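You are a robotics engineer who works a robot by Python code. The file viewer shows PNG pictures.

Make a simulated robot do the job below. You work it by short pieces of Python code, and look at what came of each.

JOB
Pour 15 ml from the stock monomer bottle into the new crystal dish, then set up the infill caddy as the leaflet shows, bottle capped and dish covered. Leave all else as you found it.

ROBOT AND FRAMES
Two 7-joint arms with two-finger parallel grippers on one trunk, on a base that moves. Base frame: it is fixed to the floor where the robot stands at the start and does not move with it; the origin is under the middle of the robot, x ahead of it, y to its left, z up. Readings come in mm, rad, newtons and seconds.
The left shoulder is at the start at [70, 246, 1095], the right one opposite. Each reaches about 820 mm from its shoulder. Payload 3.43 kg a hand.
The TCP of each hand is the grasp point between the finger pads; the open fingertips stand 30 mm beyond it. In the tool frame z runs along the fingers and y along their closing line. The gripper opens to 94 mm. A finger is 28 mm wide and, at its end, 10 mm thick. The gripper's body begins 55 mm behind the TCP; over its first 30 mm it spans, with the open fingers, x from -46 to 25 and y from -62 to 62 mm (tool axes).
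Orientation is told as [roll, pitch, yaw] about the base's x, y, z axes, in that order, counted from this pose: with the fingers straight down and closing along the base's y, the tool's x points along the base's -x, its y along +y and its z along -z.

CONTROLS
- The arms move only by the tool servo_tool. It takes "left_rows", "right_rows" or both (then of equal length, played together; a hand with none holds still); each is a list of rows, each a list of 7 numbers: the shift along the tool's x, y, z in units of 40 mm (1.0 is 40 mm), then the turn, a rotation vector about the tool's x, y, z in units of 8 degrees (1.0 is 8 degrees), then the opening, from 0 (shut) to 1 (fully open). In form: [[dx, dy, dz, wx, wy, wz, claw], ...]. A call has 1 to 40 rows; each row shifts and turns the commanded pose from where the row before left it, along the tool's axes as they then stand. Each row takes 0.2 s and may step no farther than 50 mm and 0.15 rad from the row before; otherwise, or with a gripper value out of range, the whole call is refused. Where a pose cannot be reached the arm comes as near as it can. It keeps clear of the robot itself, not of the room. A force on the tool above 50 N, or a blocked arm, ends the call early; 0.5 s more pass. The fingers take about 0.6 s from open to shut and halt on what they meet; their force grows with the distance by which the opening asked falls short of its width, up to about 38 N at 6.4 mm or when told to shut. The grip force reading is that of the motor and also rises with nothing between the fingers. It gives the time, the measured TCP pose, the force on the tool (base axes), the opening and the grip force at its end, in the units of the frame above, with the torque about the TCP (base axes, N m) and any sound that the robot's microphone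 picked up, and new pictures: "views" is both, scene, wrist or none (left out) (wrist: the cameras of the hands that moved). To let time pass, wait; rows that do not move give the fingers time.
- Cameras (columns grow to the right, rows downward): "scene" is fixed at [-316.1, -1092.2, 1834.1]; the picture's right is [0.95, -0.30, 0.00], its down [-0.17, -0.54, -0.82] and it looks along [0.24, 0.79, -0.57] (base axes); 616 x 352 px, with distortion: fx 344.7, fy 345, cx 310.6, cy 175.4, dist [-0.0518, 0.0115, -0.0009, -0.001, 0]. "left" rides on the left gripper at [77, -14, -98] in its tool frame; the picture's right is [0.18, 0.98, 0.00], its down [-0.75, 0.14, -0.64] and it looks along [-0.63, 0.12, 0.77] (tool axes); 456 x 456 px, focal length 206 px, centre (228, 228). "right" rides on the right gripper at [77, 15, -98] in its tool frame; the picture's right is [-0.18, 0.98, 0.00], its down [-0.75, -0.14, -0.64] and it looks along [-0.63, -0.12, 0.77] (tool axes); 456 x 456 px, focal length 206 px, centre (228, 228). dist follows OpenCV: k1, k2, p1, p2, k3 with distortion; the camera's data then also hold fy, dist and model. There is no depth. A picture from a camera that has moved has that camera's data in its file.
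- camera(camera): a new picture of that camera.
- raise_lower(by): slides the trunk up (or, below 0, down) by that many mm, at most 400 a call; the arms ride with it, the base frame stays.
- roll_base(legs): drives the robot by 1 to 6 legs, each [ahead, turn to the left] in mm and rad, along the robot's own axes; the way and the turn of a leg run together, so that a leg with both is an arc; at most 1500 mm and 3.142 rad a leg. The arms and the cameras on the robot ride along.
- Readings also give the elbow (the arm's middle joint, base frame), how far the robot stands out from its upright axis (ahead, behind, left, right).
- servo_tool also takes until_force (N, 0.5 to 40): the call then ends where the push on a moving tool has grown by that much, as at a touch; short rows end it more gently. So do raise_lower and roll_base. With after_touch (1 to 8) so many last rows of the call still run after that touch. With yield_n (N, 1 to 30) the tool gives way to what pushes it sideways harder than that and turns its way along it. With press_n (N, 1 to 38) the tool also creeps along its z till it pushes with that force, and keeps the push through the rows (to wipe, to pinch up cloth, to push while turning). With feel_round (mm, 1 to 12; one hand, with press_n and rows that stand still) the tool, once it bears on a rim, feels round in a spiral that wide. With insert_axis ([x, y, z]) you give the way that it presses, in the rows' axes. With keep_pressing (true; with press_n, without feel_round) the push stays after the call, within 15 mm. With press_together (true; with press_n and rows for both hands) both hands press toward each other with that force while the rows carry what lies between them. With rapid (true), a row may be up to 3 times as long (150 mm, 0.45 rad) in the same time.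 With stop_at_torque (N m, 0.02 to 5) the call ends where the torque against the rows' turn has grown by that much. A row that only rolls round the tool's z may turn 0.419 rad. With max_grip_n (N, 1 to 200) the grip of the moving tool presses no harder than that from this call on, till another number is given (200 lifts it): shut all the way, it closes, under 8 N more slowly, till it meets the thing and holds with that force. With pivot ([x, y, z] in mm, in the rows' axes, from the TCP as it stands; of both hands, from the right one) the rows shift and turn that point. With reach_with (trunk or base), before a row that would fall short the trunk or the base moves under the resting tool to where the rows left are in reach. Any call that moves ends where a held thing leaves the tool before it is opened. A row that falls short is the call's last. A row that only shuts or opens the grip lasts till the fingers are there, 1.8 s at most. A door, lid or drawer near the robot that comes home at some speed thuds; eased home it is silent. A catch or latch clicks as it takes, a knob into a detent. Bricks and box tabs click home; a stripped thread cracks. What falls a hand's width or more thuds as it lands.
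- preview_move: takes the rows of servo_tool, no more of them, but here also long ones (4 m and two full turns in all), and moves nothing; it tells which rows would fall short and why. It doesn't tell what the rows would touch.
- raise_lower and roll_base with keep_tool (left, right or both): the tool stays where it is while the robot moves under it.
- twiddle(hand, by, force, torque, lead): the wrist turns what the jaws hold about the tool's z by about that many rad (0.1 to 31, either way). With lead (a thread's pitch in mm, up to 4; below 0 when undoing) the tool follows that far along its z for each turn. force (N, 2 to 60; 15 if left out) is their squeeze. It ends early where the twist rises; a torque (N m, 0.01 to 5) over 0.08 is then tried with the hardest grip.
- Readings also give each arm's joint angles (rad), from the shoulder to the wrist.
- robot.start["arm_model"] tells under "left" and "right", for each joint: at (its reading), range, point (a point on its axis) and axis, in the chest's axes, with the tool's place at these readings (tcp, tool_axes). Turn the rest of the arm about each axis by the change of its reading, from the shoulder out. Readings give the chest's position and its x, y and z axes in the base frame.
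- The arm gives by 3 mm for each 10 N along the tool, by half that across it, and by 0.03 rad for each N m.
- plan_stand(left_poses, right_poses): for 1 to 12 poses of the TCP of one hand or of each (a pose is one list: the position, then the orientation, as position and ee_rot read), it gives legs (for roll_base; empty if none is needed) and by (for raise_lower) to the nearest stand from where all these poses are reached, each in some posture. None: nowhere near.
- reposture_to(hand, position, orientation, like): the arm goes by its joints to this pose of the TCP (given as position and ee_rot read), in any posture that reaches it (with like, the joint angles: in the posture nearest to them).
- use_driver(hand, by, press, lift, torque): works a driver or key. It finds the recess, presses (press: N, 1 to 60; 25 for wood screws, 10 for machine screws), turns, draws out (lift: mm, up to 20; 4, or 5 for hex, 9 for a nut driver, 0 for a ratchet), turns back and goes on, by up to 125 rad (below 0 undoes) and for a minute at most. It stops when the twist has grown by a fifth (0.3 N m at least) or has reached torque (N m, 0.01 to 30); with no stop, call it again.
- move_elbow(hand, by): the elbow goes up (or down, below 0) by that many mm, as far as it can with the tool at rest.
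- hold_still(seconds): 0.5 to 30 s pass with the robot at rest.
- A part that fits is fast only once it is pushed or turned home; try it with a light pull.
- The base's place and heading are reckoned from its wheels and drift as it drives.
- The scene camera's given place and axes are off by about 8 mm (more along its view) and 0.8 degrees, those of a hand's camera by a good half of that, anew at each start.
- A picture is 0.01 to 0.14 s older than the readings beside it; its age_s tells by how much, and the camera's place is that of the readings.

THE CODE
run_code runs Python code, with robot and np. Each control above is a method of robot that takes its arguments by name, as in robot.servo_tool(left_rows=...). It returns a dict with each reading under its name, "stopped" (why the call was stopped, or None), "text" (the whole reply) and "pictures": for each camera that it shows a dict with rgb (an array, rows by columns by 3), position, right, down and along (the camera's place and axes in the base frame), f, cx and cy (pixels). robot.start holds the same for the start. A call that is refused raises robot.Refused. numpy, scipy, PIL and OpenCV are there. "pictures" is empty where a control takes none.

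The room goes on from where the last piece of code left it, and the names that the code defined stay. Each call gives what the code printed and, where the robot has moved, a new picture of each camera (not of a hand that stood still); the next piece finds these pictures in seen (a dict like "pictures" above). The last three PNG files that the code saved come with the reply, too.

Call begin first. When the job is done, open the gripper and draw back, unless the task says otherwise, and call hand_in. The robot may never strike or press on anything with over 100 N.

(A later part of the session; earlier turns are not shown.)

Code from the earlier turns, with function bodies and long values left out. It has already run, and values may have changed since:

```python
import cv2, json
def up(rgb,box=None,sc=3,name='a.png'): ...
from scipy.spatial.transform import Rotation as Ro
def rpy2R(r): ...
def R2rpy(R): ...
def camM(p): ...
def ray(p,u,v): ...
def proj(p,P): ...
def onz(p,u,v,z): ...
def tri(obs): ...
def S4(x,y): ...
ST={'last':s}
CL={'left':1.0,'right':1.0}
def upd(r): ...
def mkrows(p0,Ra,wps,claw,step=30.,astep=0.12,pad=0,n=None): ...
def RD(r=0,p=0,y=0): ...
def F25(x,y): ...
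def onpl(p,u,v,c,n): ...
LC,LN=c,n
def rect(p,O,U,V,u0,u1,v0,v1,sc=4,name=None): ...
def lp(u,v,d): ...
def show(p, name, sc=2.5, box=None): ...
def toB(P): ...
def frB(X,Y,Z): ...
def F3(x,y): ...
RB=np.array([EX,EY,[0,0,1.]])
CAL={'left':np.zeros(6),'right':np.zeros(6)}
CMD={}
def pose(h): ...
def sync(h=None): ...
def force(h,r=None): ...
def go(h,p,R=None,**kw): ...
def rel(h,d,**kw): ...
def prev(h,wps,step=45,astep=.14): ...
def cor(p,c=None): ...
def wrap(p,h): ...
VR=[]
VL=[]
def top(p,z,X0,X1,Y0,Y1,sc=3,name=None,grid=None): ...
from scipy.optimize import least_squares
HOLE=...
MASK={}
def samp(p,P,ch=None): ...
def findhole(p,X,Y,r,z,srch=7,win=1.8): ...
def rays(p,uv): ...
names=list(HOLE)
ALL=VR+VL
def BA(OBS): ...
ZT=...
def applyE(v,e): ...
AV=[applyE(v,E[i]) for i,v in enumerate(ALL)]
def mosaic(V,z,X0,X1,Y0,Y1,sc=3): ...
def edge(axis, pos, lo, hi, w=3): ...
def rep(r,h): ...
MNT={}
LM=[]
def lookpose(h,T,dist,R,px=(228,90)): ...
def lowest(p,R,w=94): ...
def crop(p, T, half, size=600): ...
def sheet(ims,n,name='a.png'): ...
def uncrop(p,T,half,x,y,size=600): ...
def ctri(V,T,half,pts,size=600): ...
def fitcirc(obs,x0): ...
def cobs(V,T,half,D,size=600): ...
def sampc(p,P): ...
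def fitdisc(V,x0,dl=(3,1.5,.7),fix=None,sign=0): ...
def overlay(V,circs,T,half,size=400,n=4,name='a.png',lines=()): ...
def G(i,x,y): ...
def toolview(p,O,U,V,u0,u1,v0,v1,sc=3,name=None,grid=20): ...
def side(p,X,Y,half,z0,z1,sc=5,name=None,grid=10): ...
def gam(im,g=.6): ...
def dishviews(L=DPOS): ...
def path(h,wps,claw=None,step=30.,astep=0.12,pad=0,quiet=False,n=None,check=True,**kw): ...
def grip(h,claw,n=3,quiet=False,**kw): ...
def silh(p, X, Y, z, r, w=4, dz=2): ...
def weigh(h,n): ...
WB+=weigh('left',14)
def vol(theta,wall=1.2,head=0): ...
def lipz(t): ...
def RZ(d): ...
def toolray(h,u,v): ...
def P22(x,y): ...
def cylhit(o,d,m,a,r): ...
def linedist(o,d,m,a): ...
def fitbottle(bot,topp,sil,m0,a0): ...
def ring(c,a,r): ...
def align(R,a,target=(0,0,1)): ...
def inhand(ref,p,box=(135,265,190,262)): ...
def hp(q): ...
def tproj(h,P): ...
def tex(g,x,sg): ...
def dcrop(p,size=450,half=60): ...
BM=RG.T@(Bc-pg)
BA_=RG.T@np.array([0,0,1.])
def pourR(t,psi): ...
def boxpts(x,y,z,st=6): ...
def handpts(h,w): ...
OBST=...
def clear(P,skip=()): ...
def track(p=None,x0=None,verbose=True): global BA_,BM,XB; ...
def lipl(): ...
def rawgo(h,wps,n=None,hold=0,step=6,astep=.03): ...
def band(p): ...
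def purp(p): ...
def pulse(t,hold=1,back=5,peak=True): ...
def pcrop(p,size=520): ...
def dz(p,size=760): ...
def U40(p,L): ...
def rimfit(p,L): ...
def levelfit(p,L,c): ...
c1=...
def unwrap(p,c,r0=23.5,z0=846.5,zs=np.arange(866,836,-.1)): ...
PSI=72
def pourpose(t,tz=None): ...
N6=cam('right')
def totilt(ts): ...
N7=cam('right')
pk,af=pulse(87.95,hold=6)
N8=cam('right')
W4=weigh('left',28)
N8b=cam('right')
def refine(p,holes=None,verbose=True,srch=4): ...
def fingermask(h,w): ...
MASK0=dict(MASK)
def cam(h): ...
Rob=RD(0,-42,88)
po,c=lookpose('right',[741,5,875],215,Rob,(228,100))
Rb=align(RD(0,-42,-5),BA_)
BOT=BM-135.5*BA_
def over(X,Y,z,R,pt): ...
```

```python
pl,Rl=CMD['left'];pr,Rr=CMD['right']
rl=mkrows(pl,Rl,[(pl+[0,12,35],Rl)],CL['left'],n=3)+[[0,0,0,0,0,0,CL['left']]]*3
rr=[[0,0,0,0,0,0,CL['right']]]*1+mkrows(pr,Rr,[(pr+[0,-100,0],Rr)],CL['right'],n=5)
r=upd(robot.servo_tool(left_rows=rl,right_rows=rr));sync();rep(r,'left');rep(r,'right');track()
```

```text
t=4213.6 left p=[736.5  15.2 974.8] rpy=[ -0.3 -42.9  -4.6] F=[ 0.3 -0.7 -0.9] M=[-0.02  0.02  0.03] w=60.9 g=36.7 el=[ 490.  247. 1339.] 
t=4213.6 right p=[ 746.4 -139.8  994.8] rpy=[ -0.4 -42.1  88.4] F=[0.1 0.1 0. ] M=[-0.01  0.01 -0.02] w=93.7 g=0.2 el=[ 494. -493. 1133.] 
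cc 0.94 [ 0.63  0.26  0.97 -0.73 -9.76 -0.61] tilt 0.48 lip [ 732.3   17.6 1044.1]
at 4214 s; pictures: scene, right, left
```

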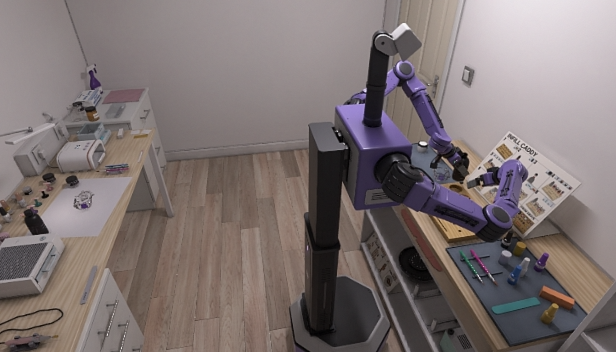

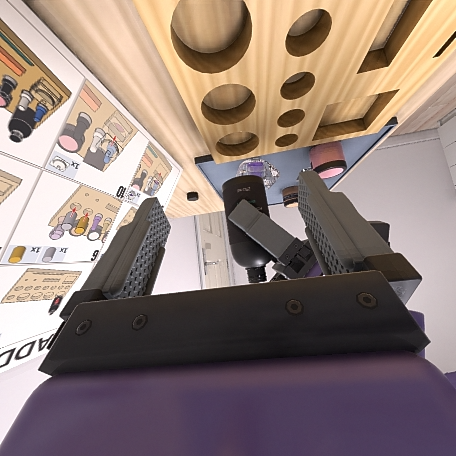

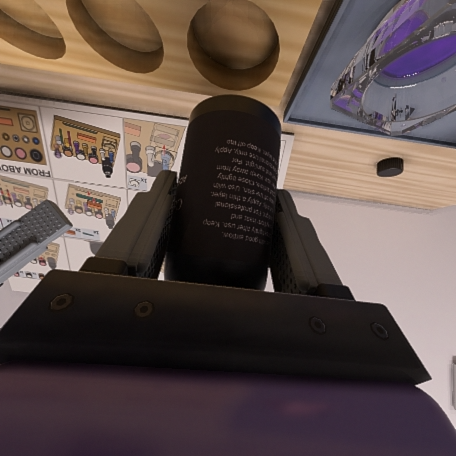

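```python
from scipy.spatial import cKDTree
def handpts(h,w):
    s_=1 if h=='right' else -1
    cb=boxpts((-13,13),(-13,13),(-26,0))@MNT[h][1]+np.array([77,s_*14.5,-98])
    L=[boxpts((-25,25),(-52,52),(-55,-110),8),boxpts((-46,-25),(-28,28),(-58,-98),7),cb,boxpts((25,70),sorted((0,s_*20)),(-118,-140),8),boxpts((-33,33),(-33,33),(-110,-160),12),boxpts((-42,42),(-42,42),(-160,-240),16)]
    for k in(-1,1):
        L+=[boxpts((-14,14),(k*w/2,k*(w/2+10)),(4,30),4),boxpts((-14,14),(k*w/2,k*(w/2+14)),(-42,4),5),boxpts((-14,14),(k*w/2,k*(w/2+15)),(-42,-64),6)]
    return np.vstack(L)
OBST.pop('mat',None)
OBST.update(black=(752.5,-346,16,925),yellow=(775,-392,17,895),purple=(806,-476,16,925),white=(718,-481,16,925),blue=(665,-506,16,925),silver=(690,-420,17,895),buffer=(765,-605,50,870),gold=(681,-667,16,925),cap=(888,239,15,849))
LCB,LNB=RB@LC,RB@LN
def clear(P,skip=(),lim=30):
    out={}
    for k,(X,Y,r,z) in OBST.items():
        if k in skip: continue
        dr=np.hypot(P[:,0]-X,P[:,1]-Y)-r;dz=P[:,2]-z
        out[k]=np.where((dr<0)&(dz<0),np.maximum(dr,dz),np.hypot(np.maximum(dr,0),np.maximum(dz,0))).min()
    def box(lo,hi):
        d=np.maximum(np.array(lo)-P,P-np.array(hi));return np.where((d<0).all(1),d.max(1),np.linalg.norm(np.maximum(d,0),axis=1)).min()
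    out['caddy']=box([543,-288,830],[781,49,ZT]);out['table']=box([475,-715,700],[1050,470,838]);out['shelf']=box([675,-1500,0],[1100,-712,2000]);out['wall']=box([1040,-900,0],[1200,900,2500])
    m=(P[:,1]<115)&(P[:,1]>-325)&(P[:,2]<1115)
    if m.any(): out['leaflet']=((P[m]-LCB)@LNB).min()
    return {k:round(float(v),1) for k,v in out.items() if v<lim and k not in skip}
def checkpath(h,wps,skip=(),w=None):
    o='left' if h=='right' else 'right';po,Ro2=pose(o);T=cKDTree(po+handpts(o,ST['last'][o+'_grip_width'])@Ro2.T)
    ws={round(ST['last'][h+'_grip_width'])}|({round(94*CL[h])} if CL[h]>0 else set())
    H=np.vstack([handpts(h,w_) for w_ in ws]);p,R=CMD[h];out={}
    for wp in wps:
        p1=np.array(wp[0],float);R1=wp[1] if wp[1] is not None else R;rv=Ro.from_matrix(R.T@R1).as_rotvec()
        k=max(1,int(max(np.linalg.norm(p1-p)/12,np.linalg.norm(rv)/.1)))
        for i in range(1,k+1):
            P=p+(p1-p)*i/k+H@(R@Ro.from_rotvec(rv*i/k).as_matrix()).T;c=clear(P,skip,12)
            d=T.query(P[::2],distance_upper_bound=40)[0].min()
            if d<30: c['other']=round(float(d),1)
            for kk,v in c.items(): out[kk]=min(v,out.get(kk,99))
        p,R=p1,R1
    return out
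_path=path
def path(h,wps,claw=None,skip=(),mind=2.,mino=15,**kw):
    old=CL[h]
    if claw is not None: CL[h]=claw
    c=checkpath(h,wps,skip)
    if c and (min(c.values())<mind or c.get('other',99)<mino): CL[h]=old;raise RuntimeError('too near: %s'%c)
    if c and min(c.values())<6: print('  near',c)
    return _path(h,wps,**kw)
go('right',[746,-125,960],RD(0,-48,88))
Rb=align(RD(0,-42,-5),BA_);BOT=BM-135.5*BA_
path('left',[(over(741,5.2,895,Rb,BOT),Rb),(over(741,5.2,872,Rb,BOT),Rb)],step=8,astep=.05,pad=2)
Lq=refine(cam('left'),['blue','white','black','pink','whitej']);track(Lq);Rq=refine(cam('right'))
BOT=BM-135.5*BA_;print('bottom est',Lq['tp_true']+Lq['tR_true']@BOT,Lq['tR_true']@BA_)
for nm,q in(('L',Lq),('R',Rq)):
    for z in(879,888,900): print(nm,z,np.round(silh(q,740.8,5.2,z,29.3)[1],1).tolist())
sheet([gam(side(q,740.8,5.2,55,840,940,6)) for q in(Lq,Rq)],2)
```

```text
t=4214.5 right p=[ 746.2 -123.8  961.7] rpy=[  0.2 -47.9  87.7] F=[-0.5 -0.3 -0.2] M=[-0.01 -0.01  0.  ] w=93.7 g=0.0 el=[ 487. -482. 1110.] 
t=4216.6 left p=[732.4   6.2 939.5] rpy=[ -0.3 -42.3  -4.7] F=[-0.2 -0.  -0.8] M=[ 0.02 -0.01  0.03] w=60.9 g=36.4 el=[ 502.  238. 1311.] 
 refine left ['pink'] 35 med 0.08 [ 2.78 -2.04  3.7 ] [-0.01 -0.    0.01]
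cc 0.94 [ 0.63  0.27  0.96 -0.76 -9.79 -0.64] tilt 0.07 lip [ 751.8    8.8 1008.9]
 refine right ['black', 'blue', 'bottle', 'gold', 'pink', 'white', 'whitej'] 228 med 0.15 [-2.08  3.84  2.79] [ 0.04 -0.11  0.06]
bottom est [742.964   3.791 877.071] [0.001 0.    1.   ]
L 879 [[27.8, 11.3], [30.0, 3.2]]
L 888 [[28.4, 19.3], [30.8, 10.7]]
L 900 [[28.4, 13.1], [31.0, 13.6]]
R 879 [[30.6, 6.9], [25.7, 3.3]]
R 888 [[32.0, 10.6], [25.6, 8.2]]
R 900 [[32.3, 9.4], [25.8, 11.6]]
at 4217 s; pictures: scene, right, left, a.png
```

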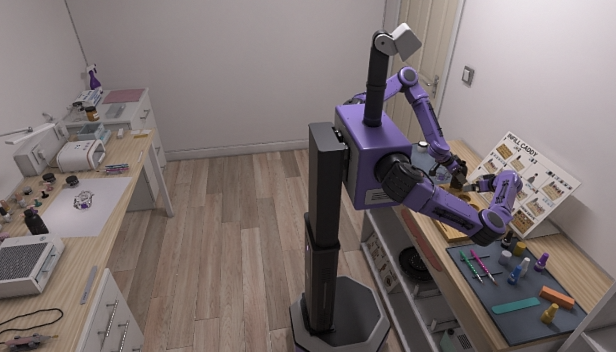

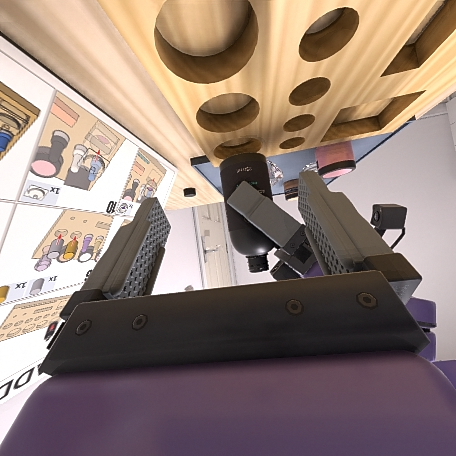

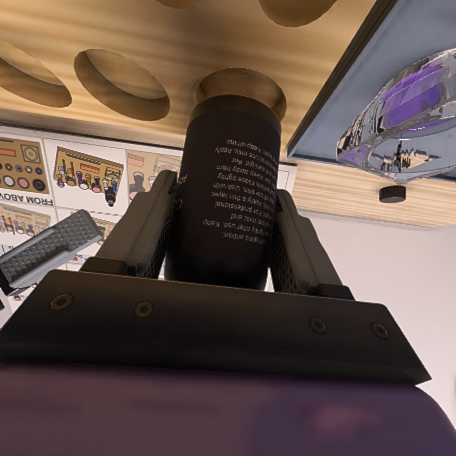

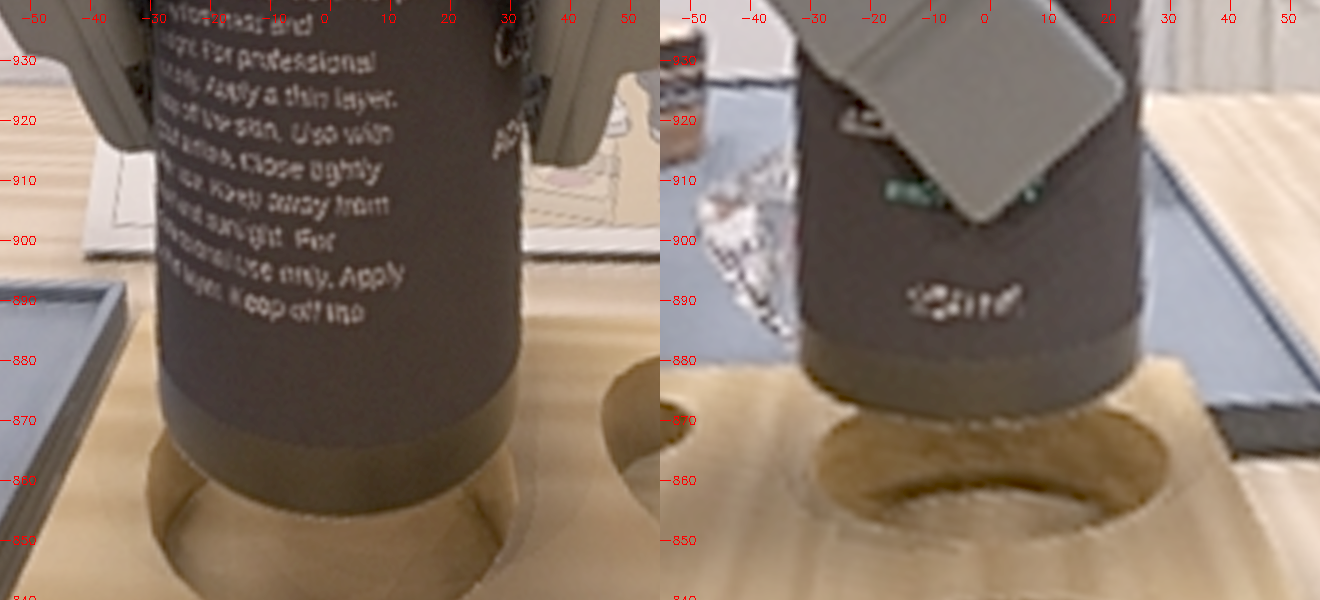

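```python
rel('left',[3.2,1.0,-5],step=4,pad=2)
def bcheck():
    Lq=refine(cam('left'),['bottle','blue','white','pink','whitej']);Rq=refine(cam('right'))
    for nm,q in(('L',Lq),('R',Rq)):
        print(nm,[round((o[1][0]-o[0][0])/2,1) for o in(silh(q,740.8,5.2,z,29.3)[1] for z in(884,890,898))])
    sheet([gam(side(q,740.8,5.2,45,840,915,8)) for q in(Lq,Rq)],2)
bcheck()
```

```text
t=4217.5 left p=[735.2   7.8 933.6] rpy=[ -0.3 -42.2  -4.7] F=[ 0.2  0.2 -0.7] M=[0.02 0.   0.  ] w=60.9 g=36.4 el=[ 508.  234. 1308.] 
 refine left ['bottle', 'pink'] 57 med 0.13 [ 2.78 -3.57  2.92] [-0.08  0.05  0.02]
 refine right ['black', 'blue', 'bottle', 'gold', 'pink', 'white', 'whitej'] 223 med 0.14 [-1.9   4.16  2.61] [-0.04 -0.06  0.12]
L [np.float64(0.6), np.float64(0.6), np.float64(0.7)]
R [np.float64(-0.3), np.float64(-0.6), np.float64(-0.5)]
at 4218 s; pictures: scene, left, a.png
```

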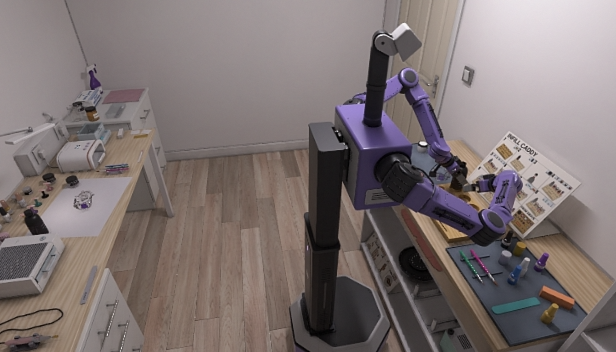

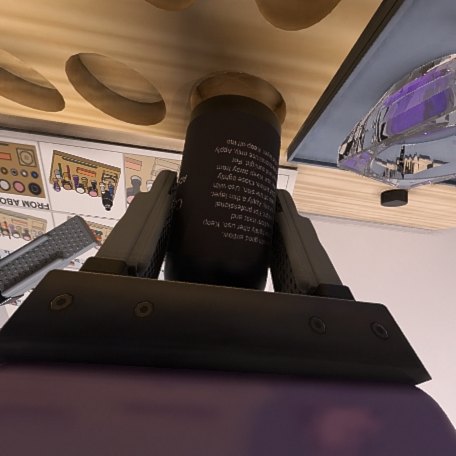

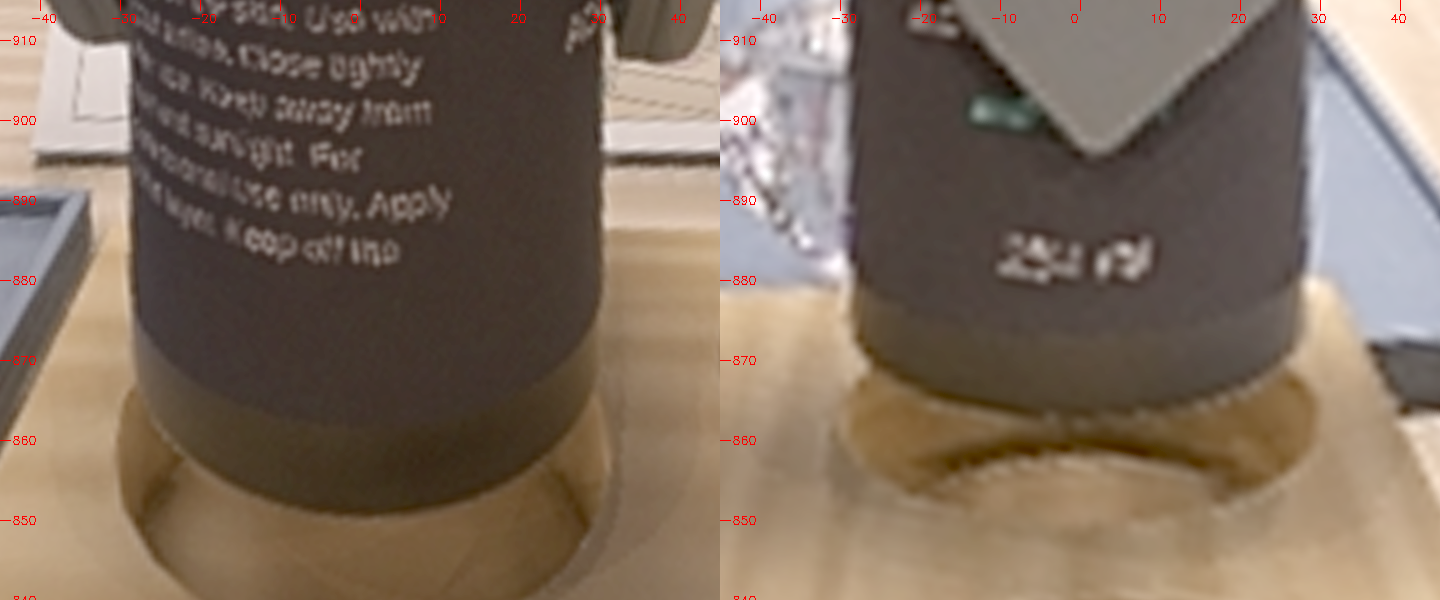

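```python
z0=pose('left')[0][2]
r=rel('left',[0.5,0.4,-32],step=1.5,until_force=4);print('went down',z0-pose('left')[0][2])
r=upd(robot.hold_still(seconds=1.5));print(RB@r['left_mean force']);bcheck()
```

```text
near {'caddy': 5.1}
t=4222.2 left p=[736.2   6.1 904. ] rpy=[ -0.3 -42.3  -4.7] F=[1.  0.4 1.6] M=[-0.    0.04 -0.03] w=60.9 g=36.2 el=[ 515.  232. 1286.] 
went down 29.600000000000023
[0.418 0.535 2.91 ]
 refine left ['blue'] 12 med 0.08 [ 3.83 -2.3   3.2 ] [-0.01  0.    0.01]
 refine right ['black', 'blue', 'bottle', 'gold', 'pink', 'white', 'whitej'] 228 med 0.14 [-2.01  3.96  2.73] [ 0.02 -0.13  0.09]
L [np.float64(1.1), np.float64(0.7), np.float64(-0.6)]
R [np.float64(-0.1), np.float64(-0.1), np.float64(-2.0)]
at 4224 s; pictures: scene, left, a.png
```

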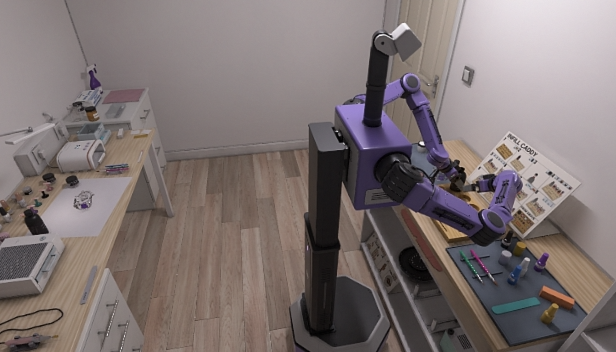

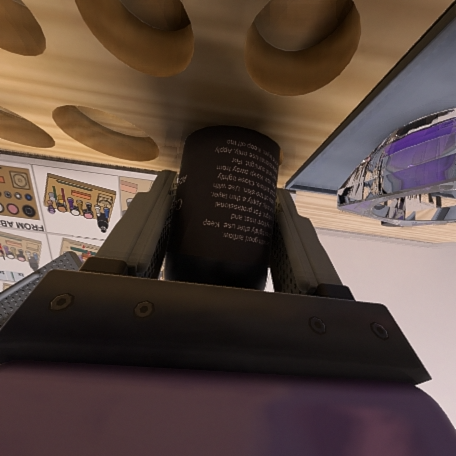

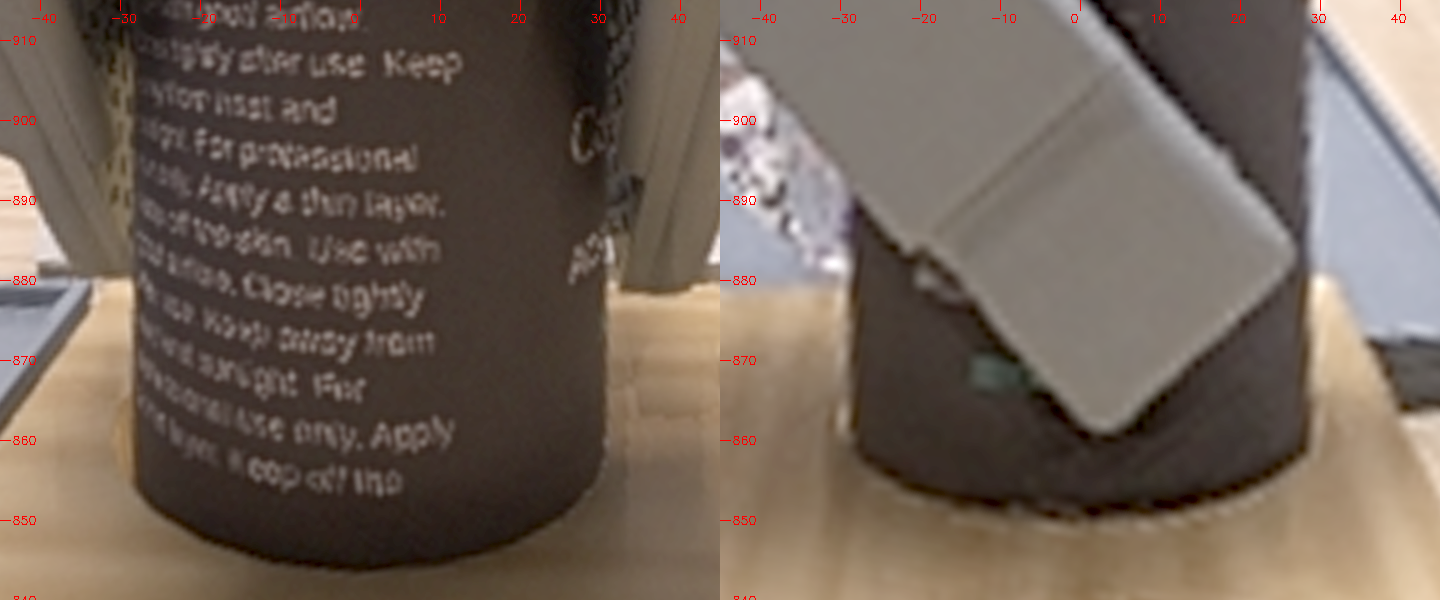

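```python
grip('left',.85,5)
rel('left',[-30,2,10],step=8,quiet=True);rel('left',[-40,0,70],step=15,quiet=True)
OBST['bottle']=(740.8,5.2,30,940);OBST['neck']=(740.8,5.2,15,982)
go('left',[620,230,1080],RD(0,-20,0),claw=1.0)
V2=[Rq]
for p,R in [([720,-150,990],RD(0,-45,0)),([680,-100,1000],RD(0,-45,80)),([680,-160,990],RD(0,-40,-60)),([700,-150,980],RD(30,-10,0)),([660,-150,980],RD(-30,0,0)),([660,-150,990],RD(0,0,0)),([580,-150,990],RD(0,30,0))]:
    try: go('right',p,R,pad=1);V2.append(cam('right'))
    except RuntimeError as e: print(e)
go('right',[600,-400,1080],RD(0,0,0))
for p,R in [([660,-60,1060],RD(0,-20,0)),([720,-130,990],RD(0,-45,0)),([680,-190,990],RD(0,-45,-80)),([680,-110,1020],RD(0,-40,40)),([690,-120,990],RD(-30,-10,0)),([660,-120,990],RD(25,0,0)),([660,-120,990],RD(0,0,0)),([580,-120,990],RD(0,30,0))]:
    try: go('left',p,R,pad=1);V2.append(cam('left'))
    except RuntimeError as e: print(e)
go('left',[620,100,1080],RD(0,-10,0))
for v in V2:
    MASK[v['h']]=MASK0[v['h']];q=refine(v,names[1:],srch=6)
```

```text
t=4225.9 left p=[736.7   6.  903.8] rpy=[ -0.3 -42.3  -4.7] F=[-0.2  0.5  0.6] M=[0.02 0.02 0.  ] w=79.7 g=0.1 el=[ 515.  232. 1286.] 
t=4231.8 left p=[ 619.9  226.6 1079.5] rpy=[ -0.1 -20.1  -0.2] F=[-0.8  0.   0.3] M=[ 0.01 -0.02  0.  ] w=93.7 g=0.0 el=[ 279.  419. 1220.] 
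t=4234.9 right p=[ 721.9 -150.6  990.3] rpy=[ -0.1 -44.9   0.1] F=[-0.4  0.5  0.6] M=[ 0.02 -0.01 -0.01] w=93.7 g=0.0 el=[ 488. -470. 1096.] 
t=4237.9 right p=[680.1 -99.8 999.2] rpy=[  0.1 -45.   79.8] F=[ 0.5 -0.5 -0.1] M=[-0.05 -0.02  0.01] w=93.7 g=0.0 el=[ 480. -518. 1139.] 
t=4245.0 right p=[ 680.7 -159.2  990. ] rpy=[ -0.2 -39.9 -60. ] F=[-0.2 -0.6  0.2] M=[ 0.01  0.01 -0.03] w=93.7 g=0.1 el=[ 504. -298. 1338.] 
t=4248.1 right p=[ 700.3 -149.   979.8] rpy=[29.9 -9.9  0.1] F=[-0.3  0.4 -0.2] M=[-0.02  0.02  0.01] w=93.7 g=0.0 el=[ 497. -507. 1263.] 
t=4250.7 right p=[ 661.6 -149.2  981.5] rpy=[-29.9   0.3   0. ] F=[-0.7 -0.1  1.2] M=[-0.02  0.01 -0.01] w=93.7 g=0.1 el=[ 511. -295. 1328.] 
t=4252.5 right p=[ 660.9 -148.9  990.9] rpy=[0.1 0.3 0.1] F=[ 0.2  0.1 -0.3] M=[-0.01  0.02 -0.01] w=93.7 g=0.1 el=[ 516. -417. 1323.] 
t=4254.0 right p=[ 581.7 -149.8  990.7] rpy=[-0.1 30.2 -0.3] F=[-1.   0.1  0.5] M=[ 0.01  0.02 -0.01] w=93.7 g=0.1 el=[ 528. -411. 1296.] 
t=4256.3 right p=[ 599.1 -400.  1080.2] rpy=[ 0.2  0.1 -0.2] F=[ 0.2 -0.1 -0.2] M=[0.01 0.02 0.  ] w=93.7 g=0.1 el=[ 351. -615. 1334.] 
t=4259.1 left p=[ 657.8  -60.5 1060.1] rpy=[  0.2 -20.1   0.1] F=[ 0.  -0.2 -0.5] M=[ 0.   -0.01 -0.01] w=93.7 g=0.1 el=[ 483.  226. 1373.] 
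t=4260.7 left p=[ 719.  -129.3  991.3] rpy=[  0.2 -45.   -0.3] F=[-0.4 -0.3  0.2] M=[ 0.02  0.01 -0.01] w=93.7 g=0.1 el=[ 519.  120. 1337.] 
t=4263.6 left p=[ 680.5 -191.1  989.7] rpy=[ -0.  -44.8 -80. ] F=[ 0.4 -0.2  0. ] M=[0.05 0.01 0.  ] w=93.7 g=0.0 el=[ 511.  137. 1354.] 
t=4267.6 left p=[ 679.3 -110.8 1021.2] rpy=[  0.3 -39.7  39.9] F=[-0.6  0.3 -0.6] M=[-0.01 -0.   -0.02] w=93.7 g=0.0 el=[ 503.   73. 1358.] 
t=4271.1 left p=[ 688.7 -120.9  989.8] rpy=[-30.2 -10.    0.2] F=[-0.4  0.7  0.3] M=[-0.    0.02  0.  ] w=93.7 g=0.1 el=[ 509.  253. 1260.] 
t=4273.7 left p=[ 659.2 -120.   989.8] rpy=[25.   0.1  0.2] F=[-0.4 -0.3  0.1] M=[-0.01 -0.01  0.04] w=93.7 g=0.1 el=[ 517.   54. 1320.] 
t=4274.9 left p=[ 658.7 -119.6  989.6] rpy=[0.2 0.1 0. ] F=[0. 0. 0.] M=[-0.    0.01  0.01] w=93.7 g=0.0 el=[ 526.  159. 1310.] 
t=4276.7 left p=[ 578.5 -120.5  990. ] rpy=[-0.2 30.1  0. ] F=[ 0.1  0.1 -0.1] M=[-0.03  0.01  0.  ] w=93.7 g=0.0 el=[ 533.  157. 1278.] 
t=4279.1 left p=[ 619.1   98.6 1083.2] rpy=[ 0.1 -9.8  0.1] F=[-0.8 -0.1 -0.4] M=[0.01 0.   0.05] w=93.7 g=0.1 el=[ 385.  355. 1343.] 
 refine right ['black', 'blue', 'gold', 'pink', 'white', 'whitej'] 207 med 0.12 [-2.06  4.    2.84] [-0.05 -0.1   0.09]
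 refine right ['duster', 'pink', 'tan', 'whitej'] 134 med 0.10 [2.36 0.52 1.88] [-0.07  0.04  0.16]
 refine right ['black', 'blue', 'pink', 'white'] 144 med 0.11 [-0.69  2.53  2.07] [0.01 0.02 0.05]
 refine right ['duster', 'green', 'mag', 'purple', 'silver', 'tan', 'whitej', 'yellow'] 280 med 0.11 [ 0.66 -3.61  1.28] [-0.14  0.11  0.14]
 refine right ['black', 'blue', 'duster', 'gold', 'pink', 'purple', 'white', 'whitej', 'yellow'] 324 med 0.10 [0.39 2.85 0.63] [ 0.04 -0.07  0.06]
 refine right ['black', 'duster', 'gold', 'green', 'mag', 'purple', 'silver', 'tan', 'yellow'] 316 med 0.11 [ 1.59 -3.36  0.57] [-0.03  0.05 -0.02]
 refine right ['black', 'blue', 'gold', 'green', 'mag', 'purple', 'silver', 'tan', 'white', 'whitej', 'yellow'] 396 med 0.11 [ 1.59  0.42 -0.62] [0.   0.02 0.11]
 refine right ['mag'] 36 med 0.11 [ 1.67  1.26 -0.12] [ 0.01 -0.01  0.02]
 refine left ['black', 'blue', 'duster', 'gold', 'pink', 'purple', 'silver', 'tan', 'white', 'whitej', 'yellow'] 388 med 0.10 [ 2.49 -1.6  -0.43] [-0.   -0.12 -0.01]
 refine left ['pink', 'whitej'] 69 med 0.08 [1.94 0.2  3.22] [ 0.   -0.    0.01]
 refine left ['duster', 'green', 'silver', 'tan', 'yellow'] 180 med 0.10 [-0.23 -2.87  3.65] [-0.03  0.04  0.06]
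 refine left ['black', 'blue', 'pink', 'white', 'whitej'] 171 med 0.10 [2.61 2.15 1.04] [ 0.11 -0.   -0.36]
 refine left ['black', 'duster', 'gold', 'purple', 'silver', 'tan', 'white', 'whitej', 'yellow'] 321 med 0.10 [ 1.23 -1.97  0.9 ] [-0.1  -0.02 -0.02]
 refine left ['black', 'blue', 'gold', 'mag', 'pink', 'purple', 'white', 'yellow'] 276 med 0.10 [-0.76  1.99  0.46] [ 0.02 -0.08 -0.03]
 refine left ['black', 'blue', 'gold', 'green', 'mag', 'pink', 'purple', 'silver', 'white', 'whitej', 'yellow'] 396 med 0.10 [ 2.37  0.56 -0.08] [ 0.26 -0.23 -0.06]
no fiducials
at 4279 s; pictures: scene, right, left
```

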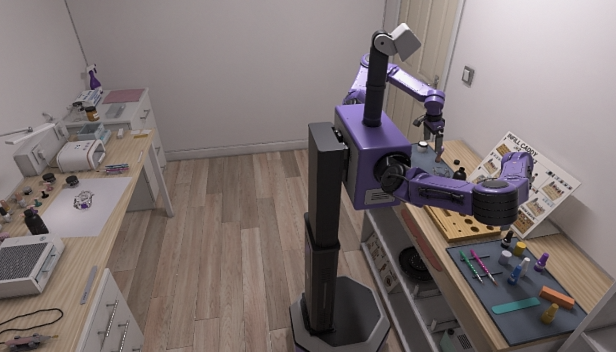

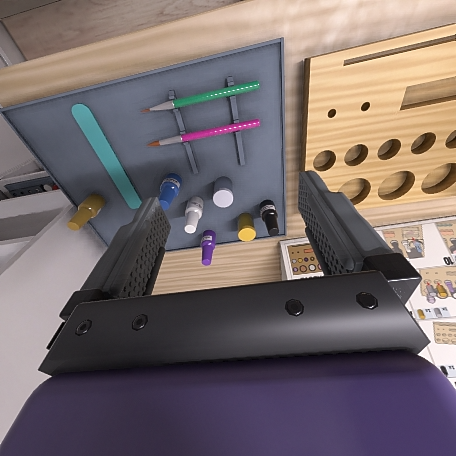

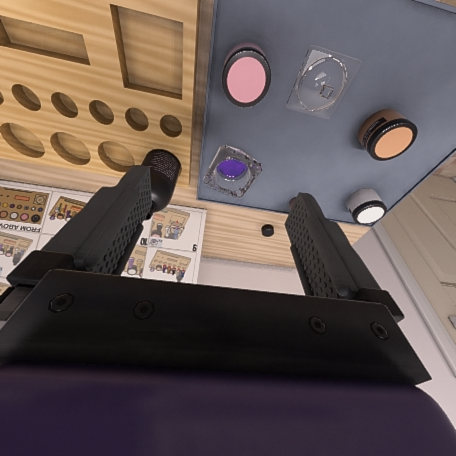

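```python
from scipy.sparse import lil_matrix
OBS2=[];ALL2=[]
for i,v in enumerate(ALL+V2):
    MASK[v['h']]=MASK0[v['h']]
    hs=names if i<len(ALL) else names[1:]
    q=AV[i] if i<len(ALL) else refine(v,hs,False,6);uv=[];idx=[]
    for nm in hs:
        o=findhole(q,*HOLE[nm],ZT,0,1.)
        if o is not None: uv.append(o);idx+=[names.index(nm)]*len(o)
    if len(set(idx))>=2: ALL2.append(v);OBS2.append((np.vstack(uv),np.array(idx)))
def BA2(freef):
    nv=len(ALL2);nh=len(names);o0=17+3*nh
    x0=np.r_[CAL['right'],CAL['left'],ZT,0,0,0,0,np.array([HOLE[k] for k in names]).ravel(),np.zeros(6*nv)]
    def f(x):
        H=x[17:o0].reshape(-1,3);E=x[o0:].reshape(-1,6);res=[]
        for i,v in enumerate(ALL2):
            k=0 if v['h']=='right' else 1;q=cor(v,x[6*k:6*k+6]);q['f']=205.6*(1+x[15+k]);uv,idx=OBS2[i]
            dR=Ro.from_rotvec(E[i,3:]).as_matrix();d=rays(q,uv)@dR.T;o=v['tp']+dR@(q['position']-v['tp'])+E[i,:3]
            z=x[12]+x[13]*(H[idx,0]-680)+x[14]*(H[idx,1]+120);P=o+d*((z-o[2])/d[:,2])[:,None]
            r=(np.hypot(P[:,0]-H[idx,0],P[:,1]-H[idx,1])-H[idx,2])/0.4;res.append(np.sign(r)*np.sqrt(np.log1p(r*r)))
        res+=[(E/np.array([.7,.7,.7,.0015,.0015,.002])).ravel(),x[:12]/np.tile([8,8,8,.02,.02,.02],2),x[13:15]/.003,x[15:17]/(.01 if freef else 1e-5)]
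        return np.concatenate(res)
    xs=np.ones(len(x0));xs[3:6]=xs[9:12]=.003;xs[13:17]=.003
    for i in range(nv): xs[o0+6*i+3:o0+6*i+6]=.003
    n=sum(len(o[1]) for o in OBS2);S=lil_matrix((n+6*nv+16,len(x0)));r0=0
    for i,o in enumerate(OBS2):
        m=len(o[1]);S[r0:r0+m,:17]=1;S[r0:r0+m,o0+6*i:o0+6*i+6]=1
        for j,k in enumerate(o[1]): S[r0+j,17+3*k:20+3*k]=1
        r0+=m
    for j in range(6*nv): S[r0+j,o0+j]=1
    S[r0+6*nv:,:17]=1
    from scipy.optimize._numdiff import approx_derivative,group_columns
    S=S.tocsr();gr=group_columns(S);x=x0.copy()
    for it in range(10):
        r=f(x);J=approx_derivative(lambda y:f(y*xs),x/xs,method='2-point',abs_step=1e-4,f0=r,sparsity=(S,gr));A=(J.T@J).toarray()
        dx=-np.linalg.solve(A+1e-6*np.eye(len(x)),J.T@r)*xs
        st=min((1,.5,2),key=lambda s_:(f(x+s_*dx)**2).sum());x=x+st*dx
    sd=np.sqrt(np.diag(np.linalg.inv(A)))*xs
    print('cost',(f(x)**2).sum(),'\n',x[:17].round(4),'\n sd',sd[:17].round(4),'\n E',x[o0:].reshape(-1,6).std(0)*[1,1,1,1e3,1e3,1e3]);return x,o0
xa,o0=BA2(False);xb,_=BA2(True)
print(xa[17:o0].reshape(-1,3)-np.array([HOLE[k] for k in names]))
```

```text
no fiducials
cost 2162.8961716273393 
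 [ -0.182  -2.796   4.125  -0.004   0.     -0.003   3.546  -1.554   9.713  -0.001   0.     -0.004 858.957   0.     -0.      0.      0.   ] 
 sd [0.234 0.317 0.316 0.001 0.001 0.001 0.245 0.319 0.325 0.001 0.001 0.001 0.422 0.001 0.001 0.    0.   ] 
 E [0.746 0.649 0.721 0.947 0.948 1.948]
cost 2162.059040125404 
 [ -0.175  -2.816   4.121  -0.004   0.     -0.003   3.55   -1.591   9.612  -0.001   0.     -0.004 858.941   0.     -0.      0.      0.001] 
 sd [0.234 0.318 0.334 0.001 0.001 0.001 0.245 0.322 0.344 0.001 0.001 0.001 0.423 0.001 0.001 0.001 0.001] 
 E [0.746 0.646 0.72  0.959 0.955 1.946]
[[ 1.429  1.564  0.294]
 [ 1.426  0.812  0.257]
 [ 1.433  0.181  0.256]
 [ 1.421 -0.387  0.255]
 [ 1.438 -0.872  0.121]
 [ 0.757  1.632  0.139]
 [ 0.765  1.183  0.137]
 [ 0.794  0.73   0.151]
 [ 0.813  0.303  0.14 ]
 [ 0.823 -0.11   0.147]
 [ 0.862 -0.503  0.153]
 [ 0.885 -0.884  0.144]
 [ 0.273 -0.535  0.059]
 [ 0.319 -0.89   0.05 ]]
at 4279 s; pictures: none, as the robot has not moved
```

```python
OLDH={k:v.copy() for k,v in HOLE.items()}
CAL['right']=xa[:6].copy();CAL['left']=xa[6:12].copy();ZT=xa[12]
for k,nm in enumerate(names): HOLE[nm]=xa[17+3*k:20+3*k].copy()
A_=np.array([OLDH[k][:2] for k in names]);B_=np.array([HOLE[k][:2] for k in names])
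Maff=np.linalg.lstsq(np.c_[A_,np.ones(len(A_))],B_,rcond=None)[0]
def o2n(X,Y): return np.array([X,Y,1])@Maff
POCK=dict(dish=o2n(600.78,-1.12),buffer=o2n(607.39,-119.45),slotL=o2n(555.2,-69.0),slotR=o2n(554.95,-248.05));print(Maff,POCK)
ZF=ZT-19.5
for h,V in(('right',VR),('left',VL)):
    MNT[h]=(np.mean([v['tR'].T@(cor(v)['position']-v['tp']) for v in V],0),np.mean([camM(cor(v))@v['tR'] for v in V],0));print(h,MNT[h][0])
ims=[]
for h,v in(('right',VR[4]),('left',VL[4])):
    im=cv2.resize(gam(v['rgb'][140:300,80:380]),None,fx=5,fy=5,interpolation=cv2.INTER_CUBIC)
    for k in(-1,1):
        for x_,y_,z_ in[(14,47,30),(-14,47,30),(14,57,30),(14,47,4),(-14,47,4),(14,47,-20),(-14,47,-20)]:
            q=tproj(h,np.array([[x_,k*y_,z_]]))[0];cv2.circle(im,(int((q[0]-80+.5)*5),int((q[1]-140+.5)*5)),3,(0,255,0),-1)
    ims.append(im)
sheet(ims,1)
for k in names: print(k,HOLE[k].round(2))
```

```text
[[ 1.009  0.001]
 [-0.     1.009]
 [-5.181  1.057]] {'dish': array([600.919,   0.253]), 'buffer': array([ 607.63, -119.14]), 'slotL': array([554.96 , -68.264]), 'slotR': array([ 554.772, -248.929])}
right [ 76.464  14.806 -92.792]
left [ 72.178 -10.28  -89.406]
bottle [742.26   6.72  30.11]
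pink [741.99 -67.94  27.82]
whitej [ 741.74 -136.56   27.82]
tan [ 741.49 -205.12   27.84]
duster [ 741.31 -263.77   14.92]
blue [674.61  20.91  15.73]
white [674.49 -25.9   15.75]
black [674.36 -72.66  15.76]
gold [ 674.21 -119.4    15.77]
purple [ 674.08 -166.12   15.75]
yellow [ 673.93 -212.83   16.96]
silver [ 673.75 -259.52   16.94]
mag [ 607.38 -213.53    5.48]
green [ 607.26 -256.26    5.43]
at 4279 s; pictures: a.png
```

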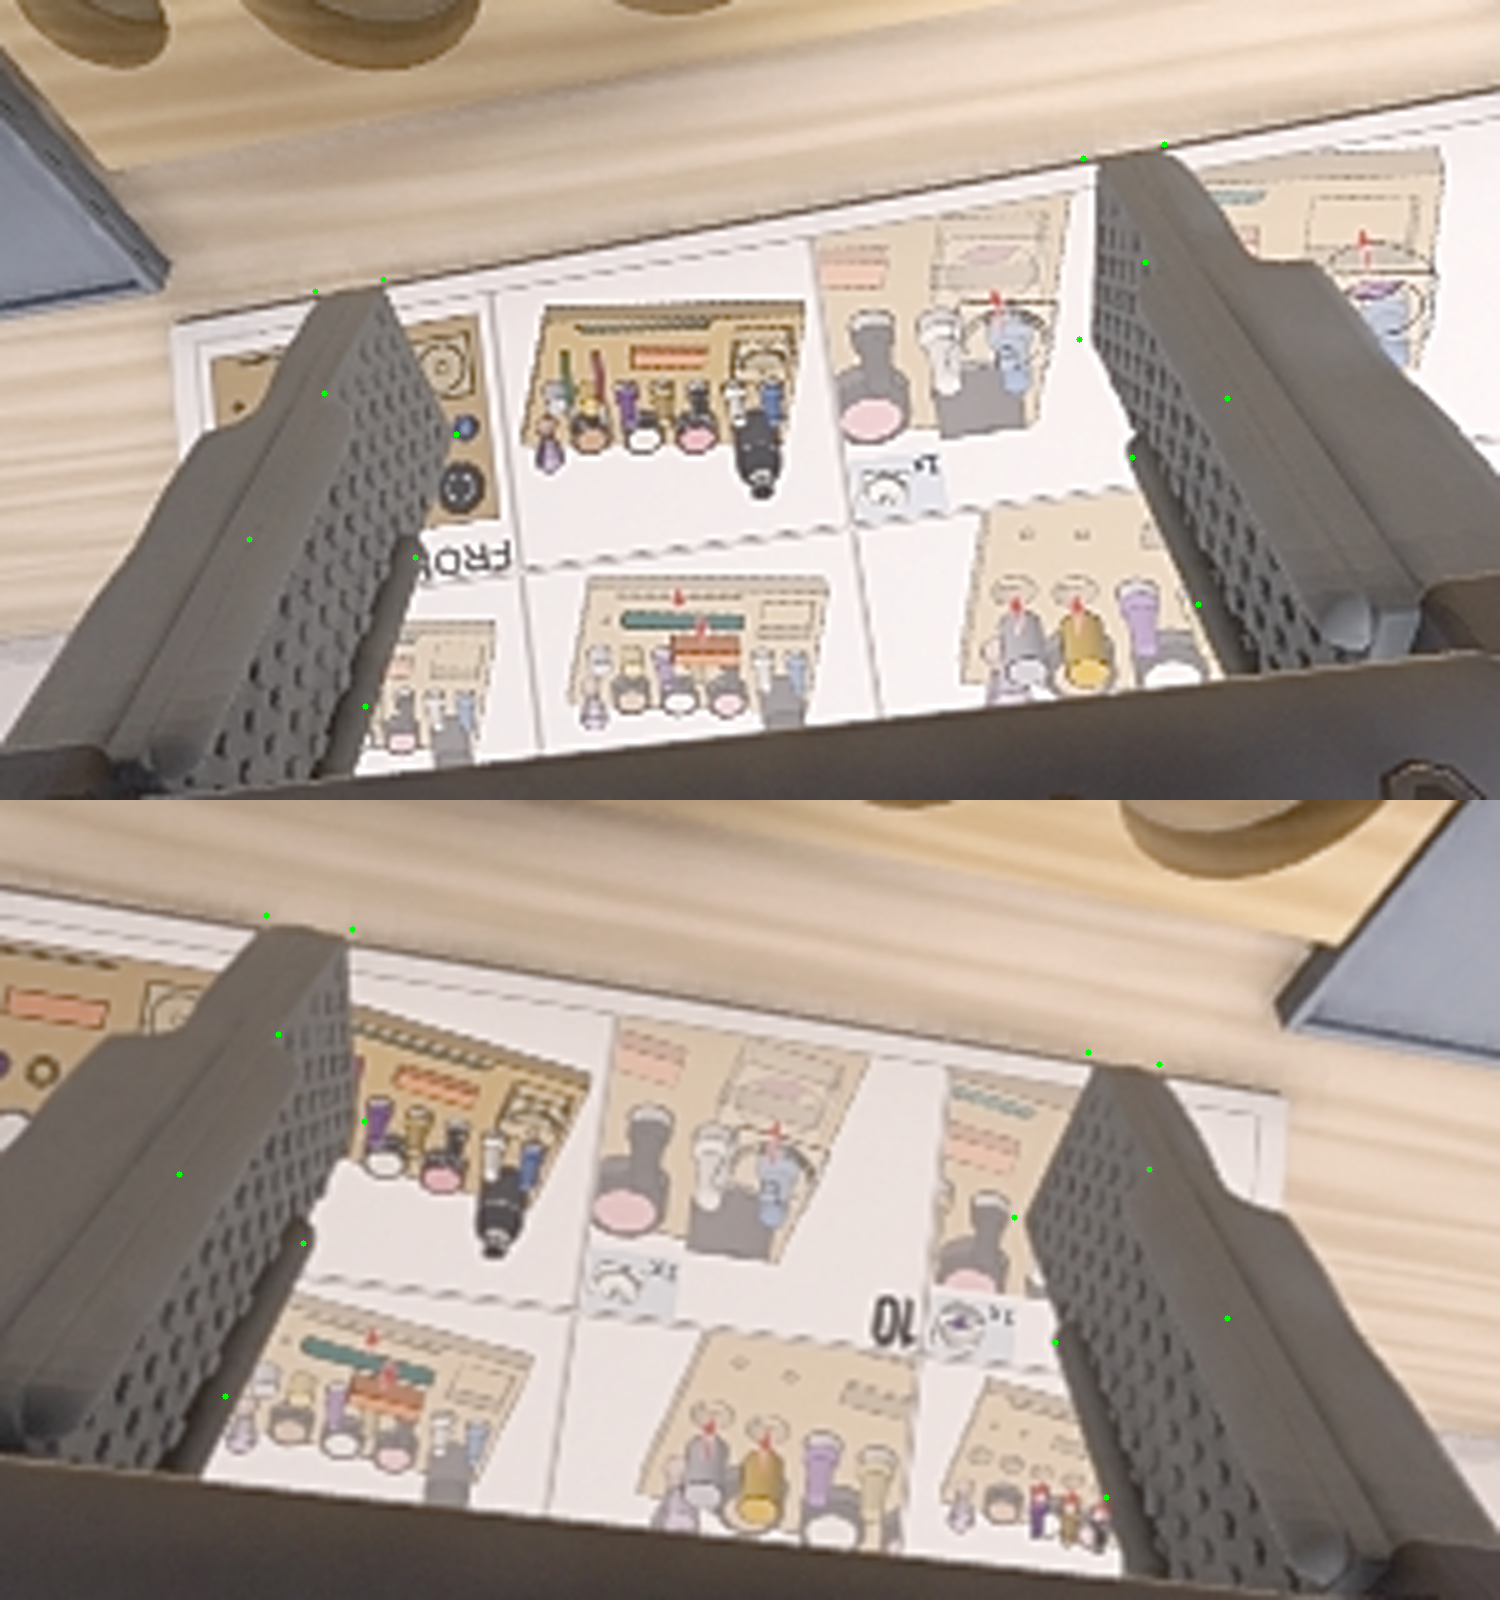

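```python
for k in list(OBST): X,Y,r_,z=OBST[k];OBST[k]=(X,Y,r_,z-4)
OBST['bottle']=(742.3,6.7,30,940);OBST['neck']=(742.3,6.7,15,977)
def clear(P,skip=(),lim=30):
    out={}
    for k,(X,Y,r,z) in OBST.items():
        if k in skip: continue
        dr=np.hypot(P[:,0]-X,P[:,1]-Y)-r;dz=P[:,2]-z
        out[k]=np.where((dr<0)&(dz<0),np.maximum(dr,dz),np.hypot(np.maximum(dr,0),np.maximum(dz,0))).min()
    def box(lo,hi):
        d=np.maximum(np.array(lo)-P,P-np.array(hi));return np.where((d<0).all(1),d.max(1),np.linalg.norm(np.maximum(d,0),axis=1)).min()
    out['caddy']=box([543,-289,820],[783,50,ZT]);out['table']=box([475,-715,700],[1050,470,830]);out['shelf']=box([675,-1500,0],[1100,-712,2000]);out['wall']=box([1040,-900,0],[1200,900,2500])
    out['mat']=min(box([520,62,820],[826,460,834]),box([520,-715,820],[830,-295,834]))
    m=(P[:,1]<115)&(P[:,1]>-325)&(P[:,2]<1115)
    if m.any(): out['leaflet']=((P[m]-LCB)@LNB).min()
    return {k:round(float(v),1) for k,v in out.items() if v<lim and k not in skip}
rel('left',[0,100,100],quiet=True);rel('right',[0,0,100],quiet=True)
r=upd(robot.raise_lower(by=-130));sync();rep(r,'left');rep(r,'right');print(r['chest position'])
CV=[]
for p,R in [([850,215,1010],RD(0,-25,10)),([890,215,960],RD(0,-28,10)),([870,180,950],RD(0,-30,45))]:
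    go('left',p,R,pad=1);CV.append(cam('left'))
LM=[cor(v) for v in LM]
for v in LM: v.pop('fl',None)
x,s_=fitdisc(CV+LM[:3]+LM[5:],[889,240,843,14.5],dl=(1.5,.7));print(x,s_)
overlay(CV,[x,[x[0],x[1],x[2]-15,x[3]]],x[:3]-[0,0,7],30,500,3)
```

```text
t=4280.7 left p=[ 617.9  196.1 1178.9] rpy=[ 0.1 -9.8  0.1] F=[ 0.5 -0.3  1. ] M=[-0.    0.01  0.03] w=93.7 g=0.1 el=[ 313.  393. 1332.] 
Traceback (most recent call last):
  File "code20", line 30, in rel
    def rel(h,d,**kw): return go(h,CMD[h][0]+np.array(d,float),None,**kw)
                              ~~^^^^^^^^^^^^^^^^^^^^^^^^^^^^^^^^^^^^^^^^^
  File "code20", line 29, in go
    def go(h,p,R=None,**kw): return path(h,[(p,R)],**kw)
                                    ~~~~^^^^^^^^^^^^^^^^
  File "code79", line 46, in path
    return _path(h,wps,**kw)
  File "code35", line 19, in path
    rep(r,h);raise RuntimeError('off target by %s %s'%((pm-p).round(1),np.degrees(Ro.from_matrix(Rm.T@R).magnitude()).round(1)))
             ^^^^^^^^^^^^^^^^^^^^^^^^^^^^^^^^^^^^^^^^^^^^^^^^^^^^^^^^^^^^^^^^^^^^^^^^^^^^^^^^^^^^^^^^^^^^^^^^^^^^^^^^^^^^^^^^^^^
RuntimeError: off target by [-2.1 -3.9 -1.1] 0.2
at 4281 s; pictures: scene, left
```

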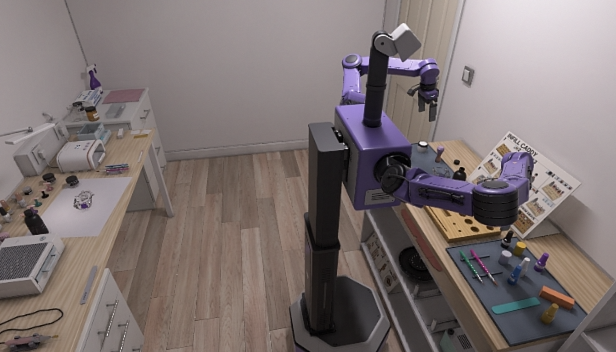

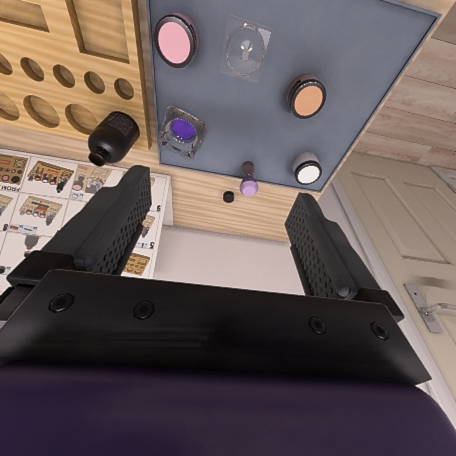

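```python
def _path(h,wps,claw=None,step=30.,astep=0.12,pad=0,quiet=False,n=None,check=True,**kw):
    if claw is not None: CL[h]=claw
    p,R=CMD[h]; rows=mkrows(p,R,wps,CL[h],step,astep,pad,n)
    if check:
        pr=rows if len(rows)<=40 else mkrows(p,R,wps,CL[h],45,.14)
        if len(pr)>40: pr=mkrows(p,R,wps,CL[h],100,.3)
        t=robot.preview_move(**{h+'_rows':pr})['text']
        if 'every row is in reach' not in t: raise RuntimeError(t)
    for w in wps:
        p=np.array(w[0],float);R=w[1] if w[1] is not None else R
    while rows:
        r=upd(robot.servo_tool(**{h+'_rows':rows[:40]},**kw)); rows=rows[40:]
        if r['stopped'] or 'out of reach' in r['text']: break
    pm,Rm=pose(h)
    if r['stopped'] or np.linalg.norm(pm-p)>7 or Ro.from_matrix(Rm.T@R).magnitude()>0.03:
        sync(h)
        if not r['stopped']:
            rep(r,h);raise RuntimeError('off target by %s %s'%((pm-p).round(1),np.degrees(Ro.from_matrix(Rm.T@R).magnitude()).round(1)))
        if 'until_force' not in kw and 'stop_at_torque' not in kw:
            rep(r,h);raise RuntimeError('stopped')
    else:
        if pad>=1 and np.linalg.norm(force(h))<2.5:
            p=p+.2*(pm-p);R=R@Ro.from_rotvec(.25*Ro.from_matrix(R.T@Rm).as_rotvec()).as_matrix()
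        CMD[h]=(p,R)
    if not quiet or r['stopped']: rep(r,h)
    return r
rel('right',[0,0,100],quiet=True)
r=upd(robot.raise_lower(by=-130));sync();rep(r,'left');rep(r,'right');print(r['chest position'])
CV=[]
for p,R in [([850,215,1010],RD(0,-25,10)),([890,205,965],RD(0,-28,10)),([870,180,950],RD(0,-30,45))]:
    go('left',p,R,pad=1);CV.append(cam('left'))
LM=[cor(v) for v in LM]
for v in LM: v.pop('fl',None)
x,s_=fitdisc(CV+LM[:3]+LM[5:],[889,240,843,14.5],dl=(1.5,.7));print(x,s_)
overlay(CV,[x,[x[0],x[1],x[2]-15,x[3]]],x[:3]-[0,0,7],30,500,3)
```

```text
t=4284.1 left p=[ 617.2  196.7 1050.1] rpy=[ 0.2 -9.9  0.2] F=[-0.   0.3  0.5] M=[-0.    0.01  0.  ] w=93.7 g=0.0 el=[ 313.  389. 1206.] 
t=4284.1 right p=[ 602.6 -400.7 1051.6] rpy=[ 0.1  0.1 -0.3] F=[-0.2 -0.2 -0.7] M=[-0.01 -0.04  0.  ] w=93.7 g=0.0 el=[ 333. -601. 1242.] 
[163.4, -140.2, 1095.1]
t=4286.6 left p=[ 851.   214.  1011.5] rpy=[ -0.1 -25.    9.8] F=[-0.7 -0.1  0.4] M=[ 0.03 -0.03  0.02] w=93.7 g=0.1 el=[ 452.  302. 1210.] 
t=4287.9 left p=[888.9 205.2 964. ] rpy=[ -0.1 -27.8   9.9] F=[-0.3  0.1 -0.9] M=[-0.02  0.02  0.02] w=93.7 g=0.0 el=[ 483.  276. 1182.] 
t=4289.5 left p=[871.  178.3 948.4] rpy=[  0.2 -30.1  45. ] F=[ 1.  -0.9  0. ] M=[-0.02 -0.02  0.03] w=93.7 g=0.1 el=[ 498.  233. 1197.] 
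[888.43 240.15 845.47  14.7 ] 7.68
at 4290 s; pictures: scene, right, left, a.png
```

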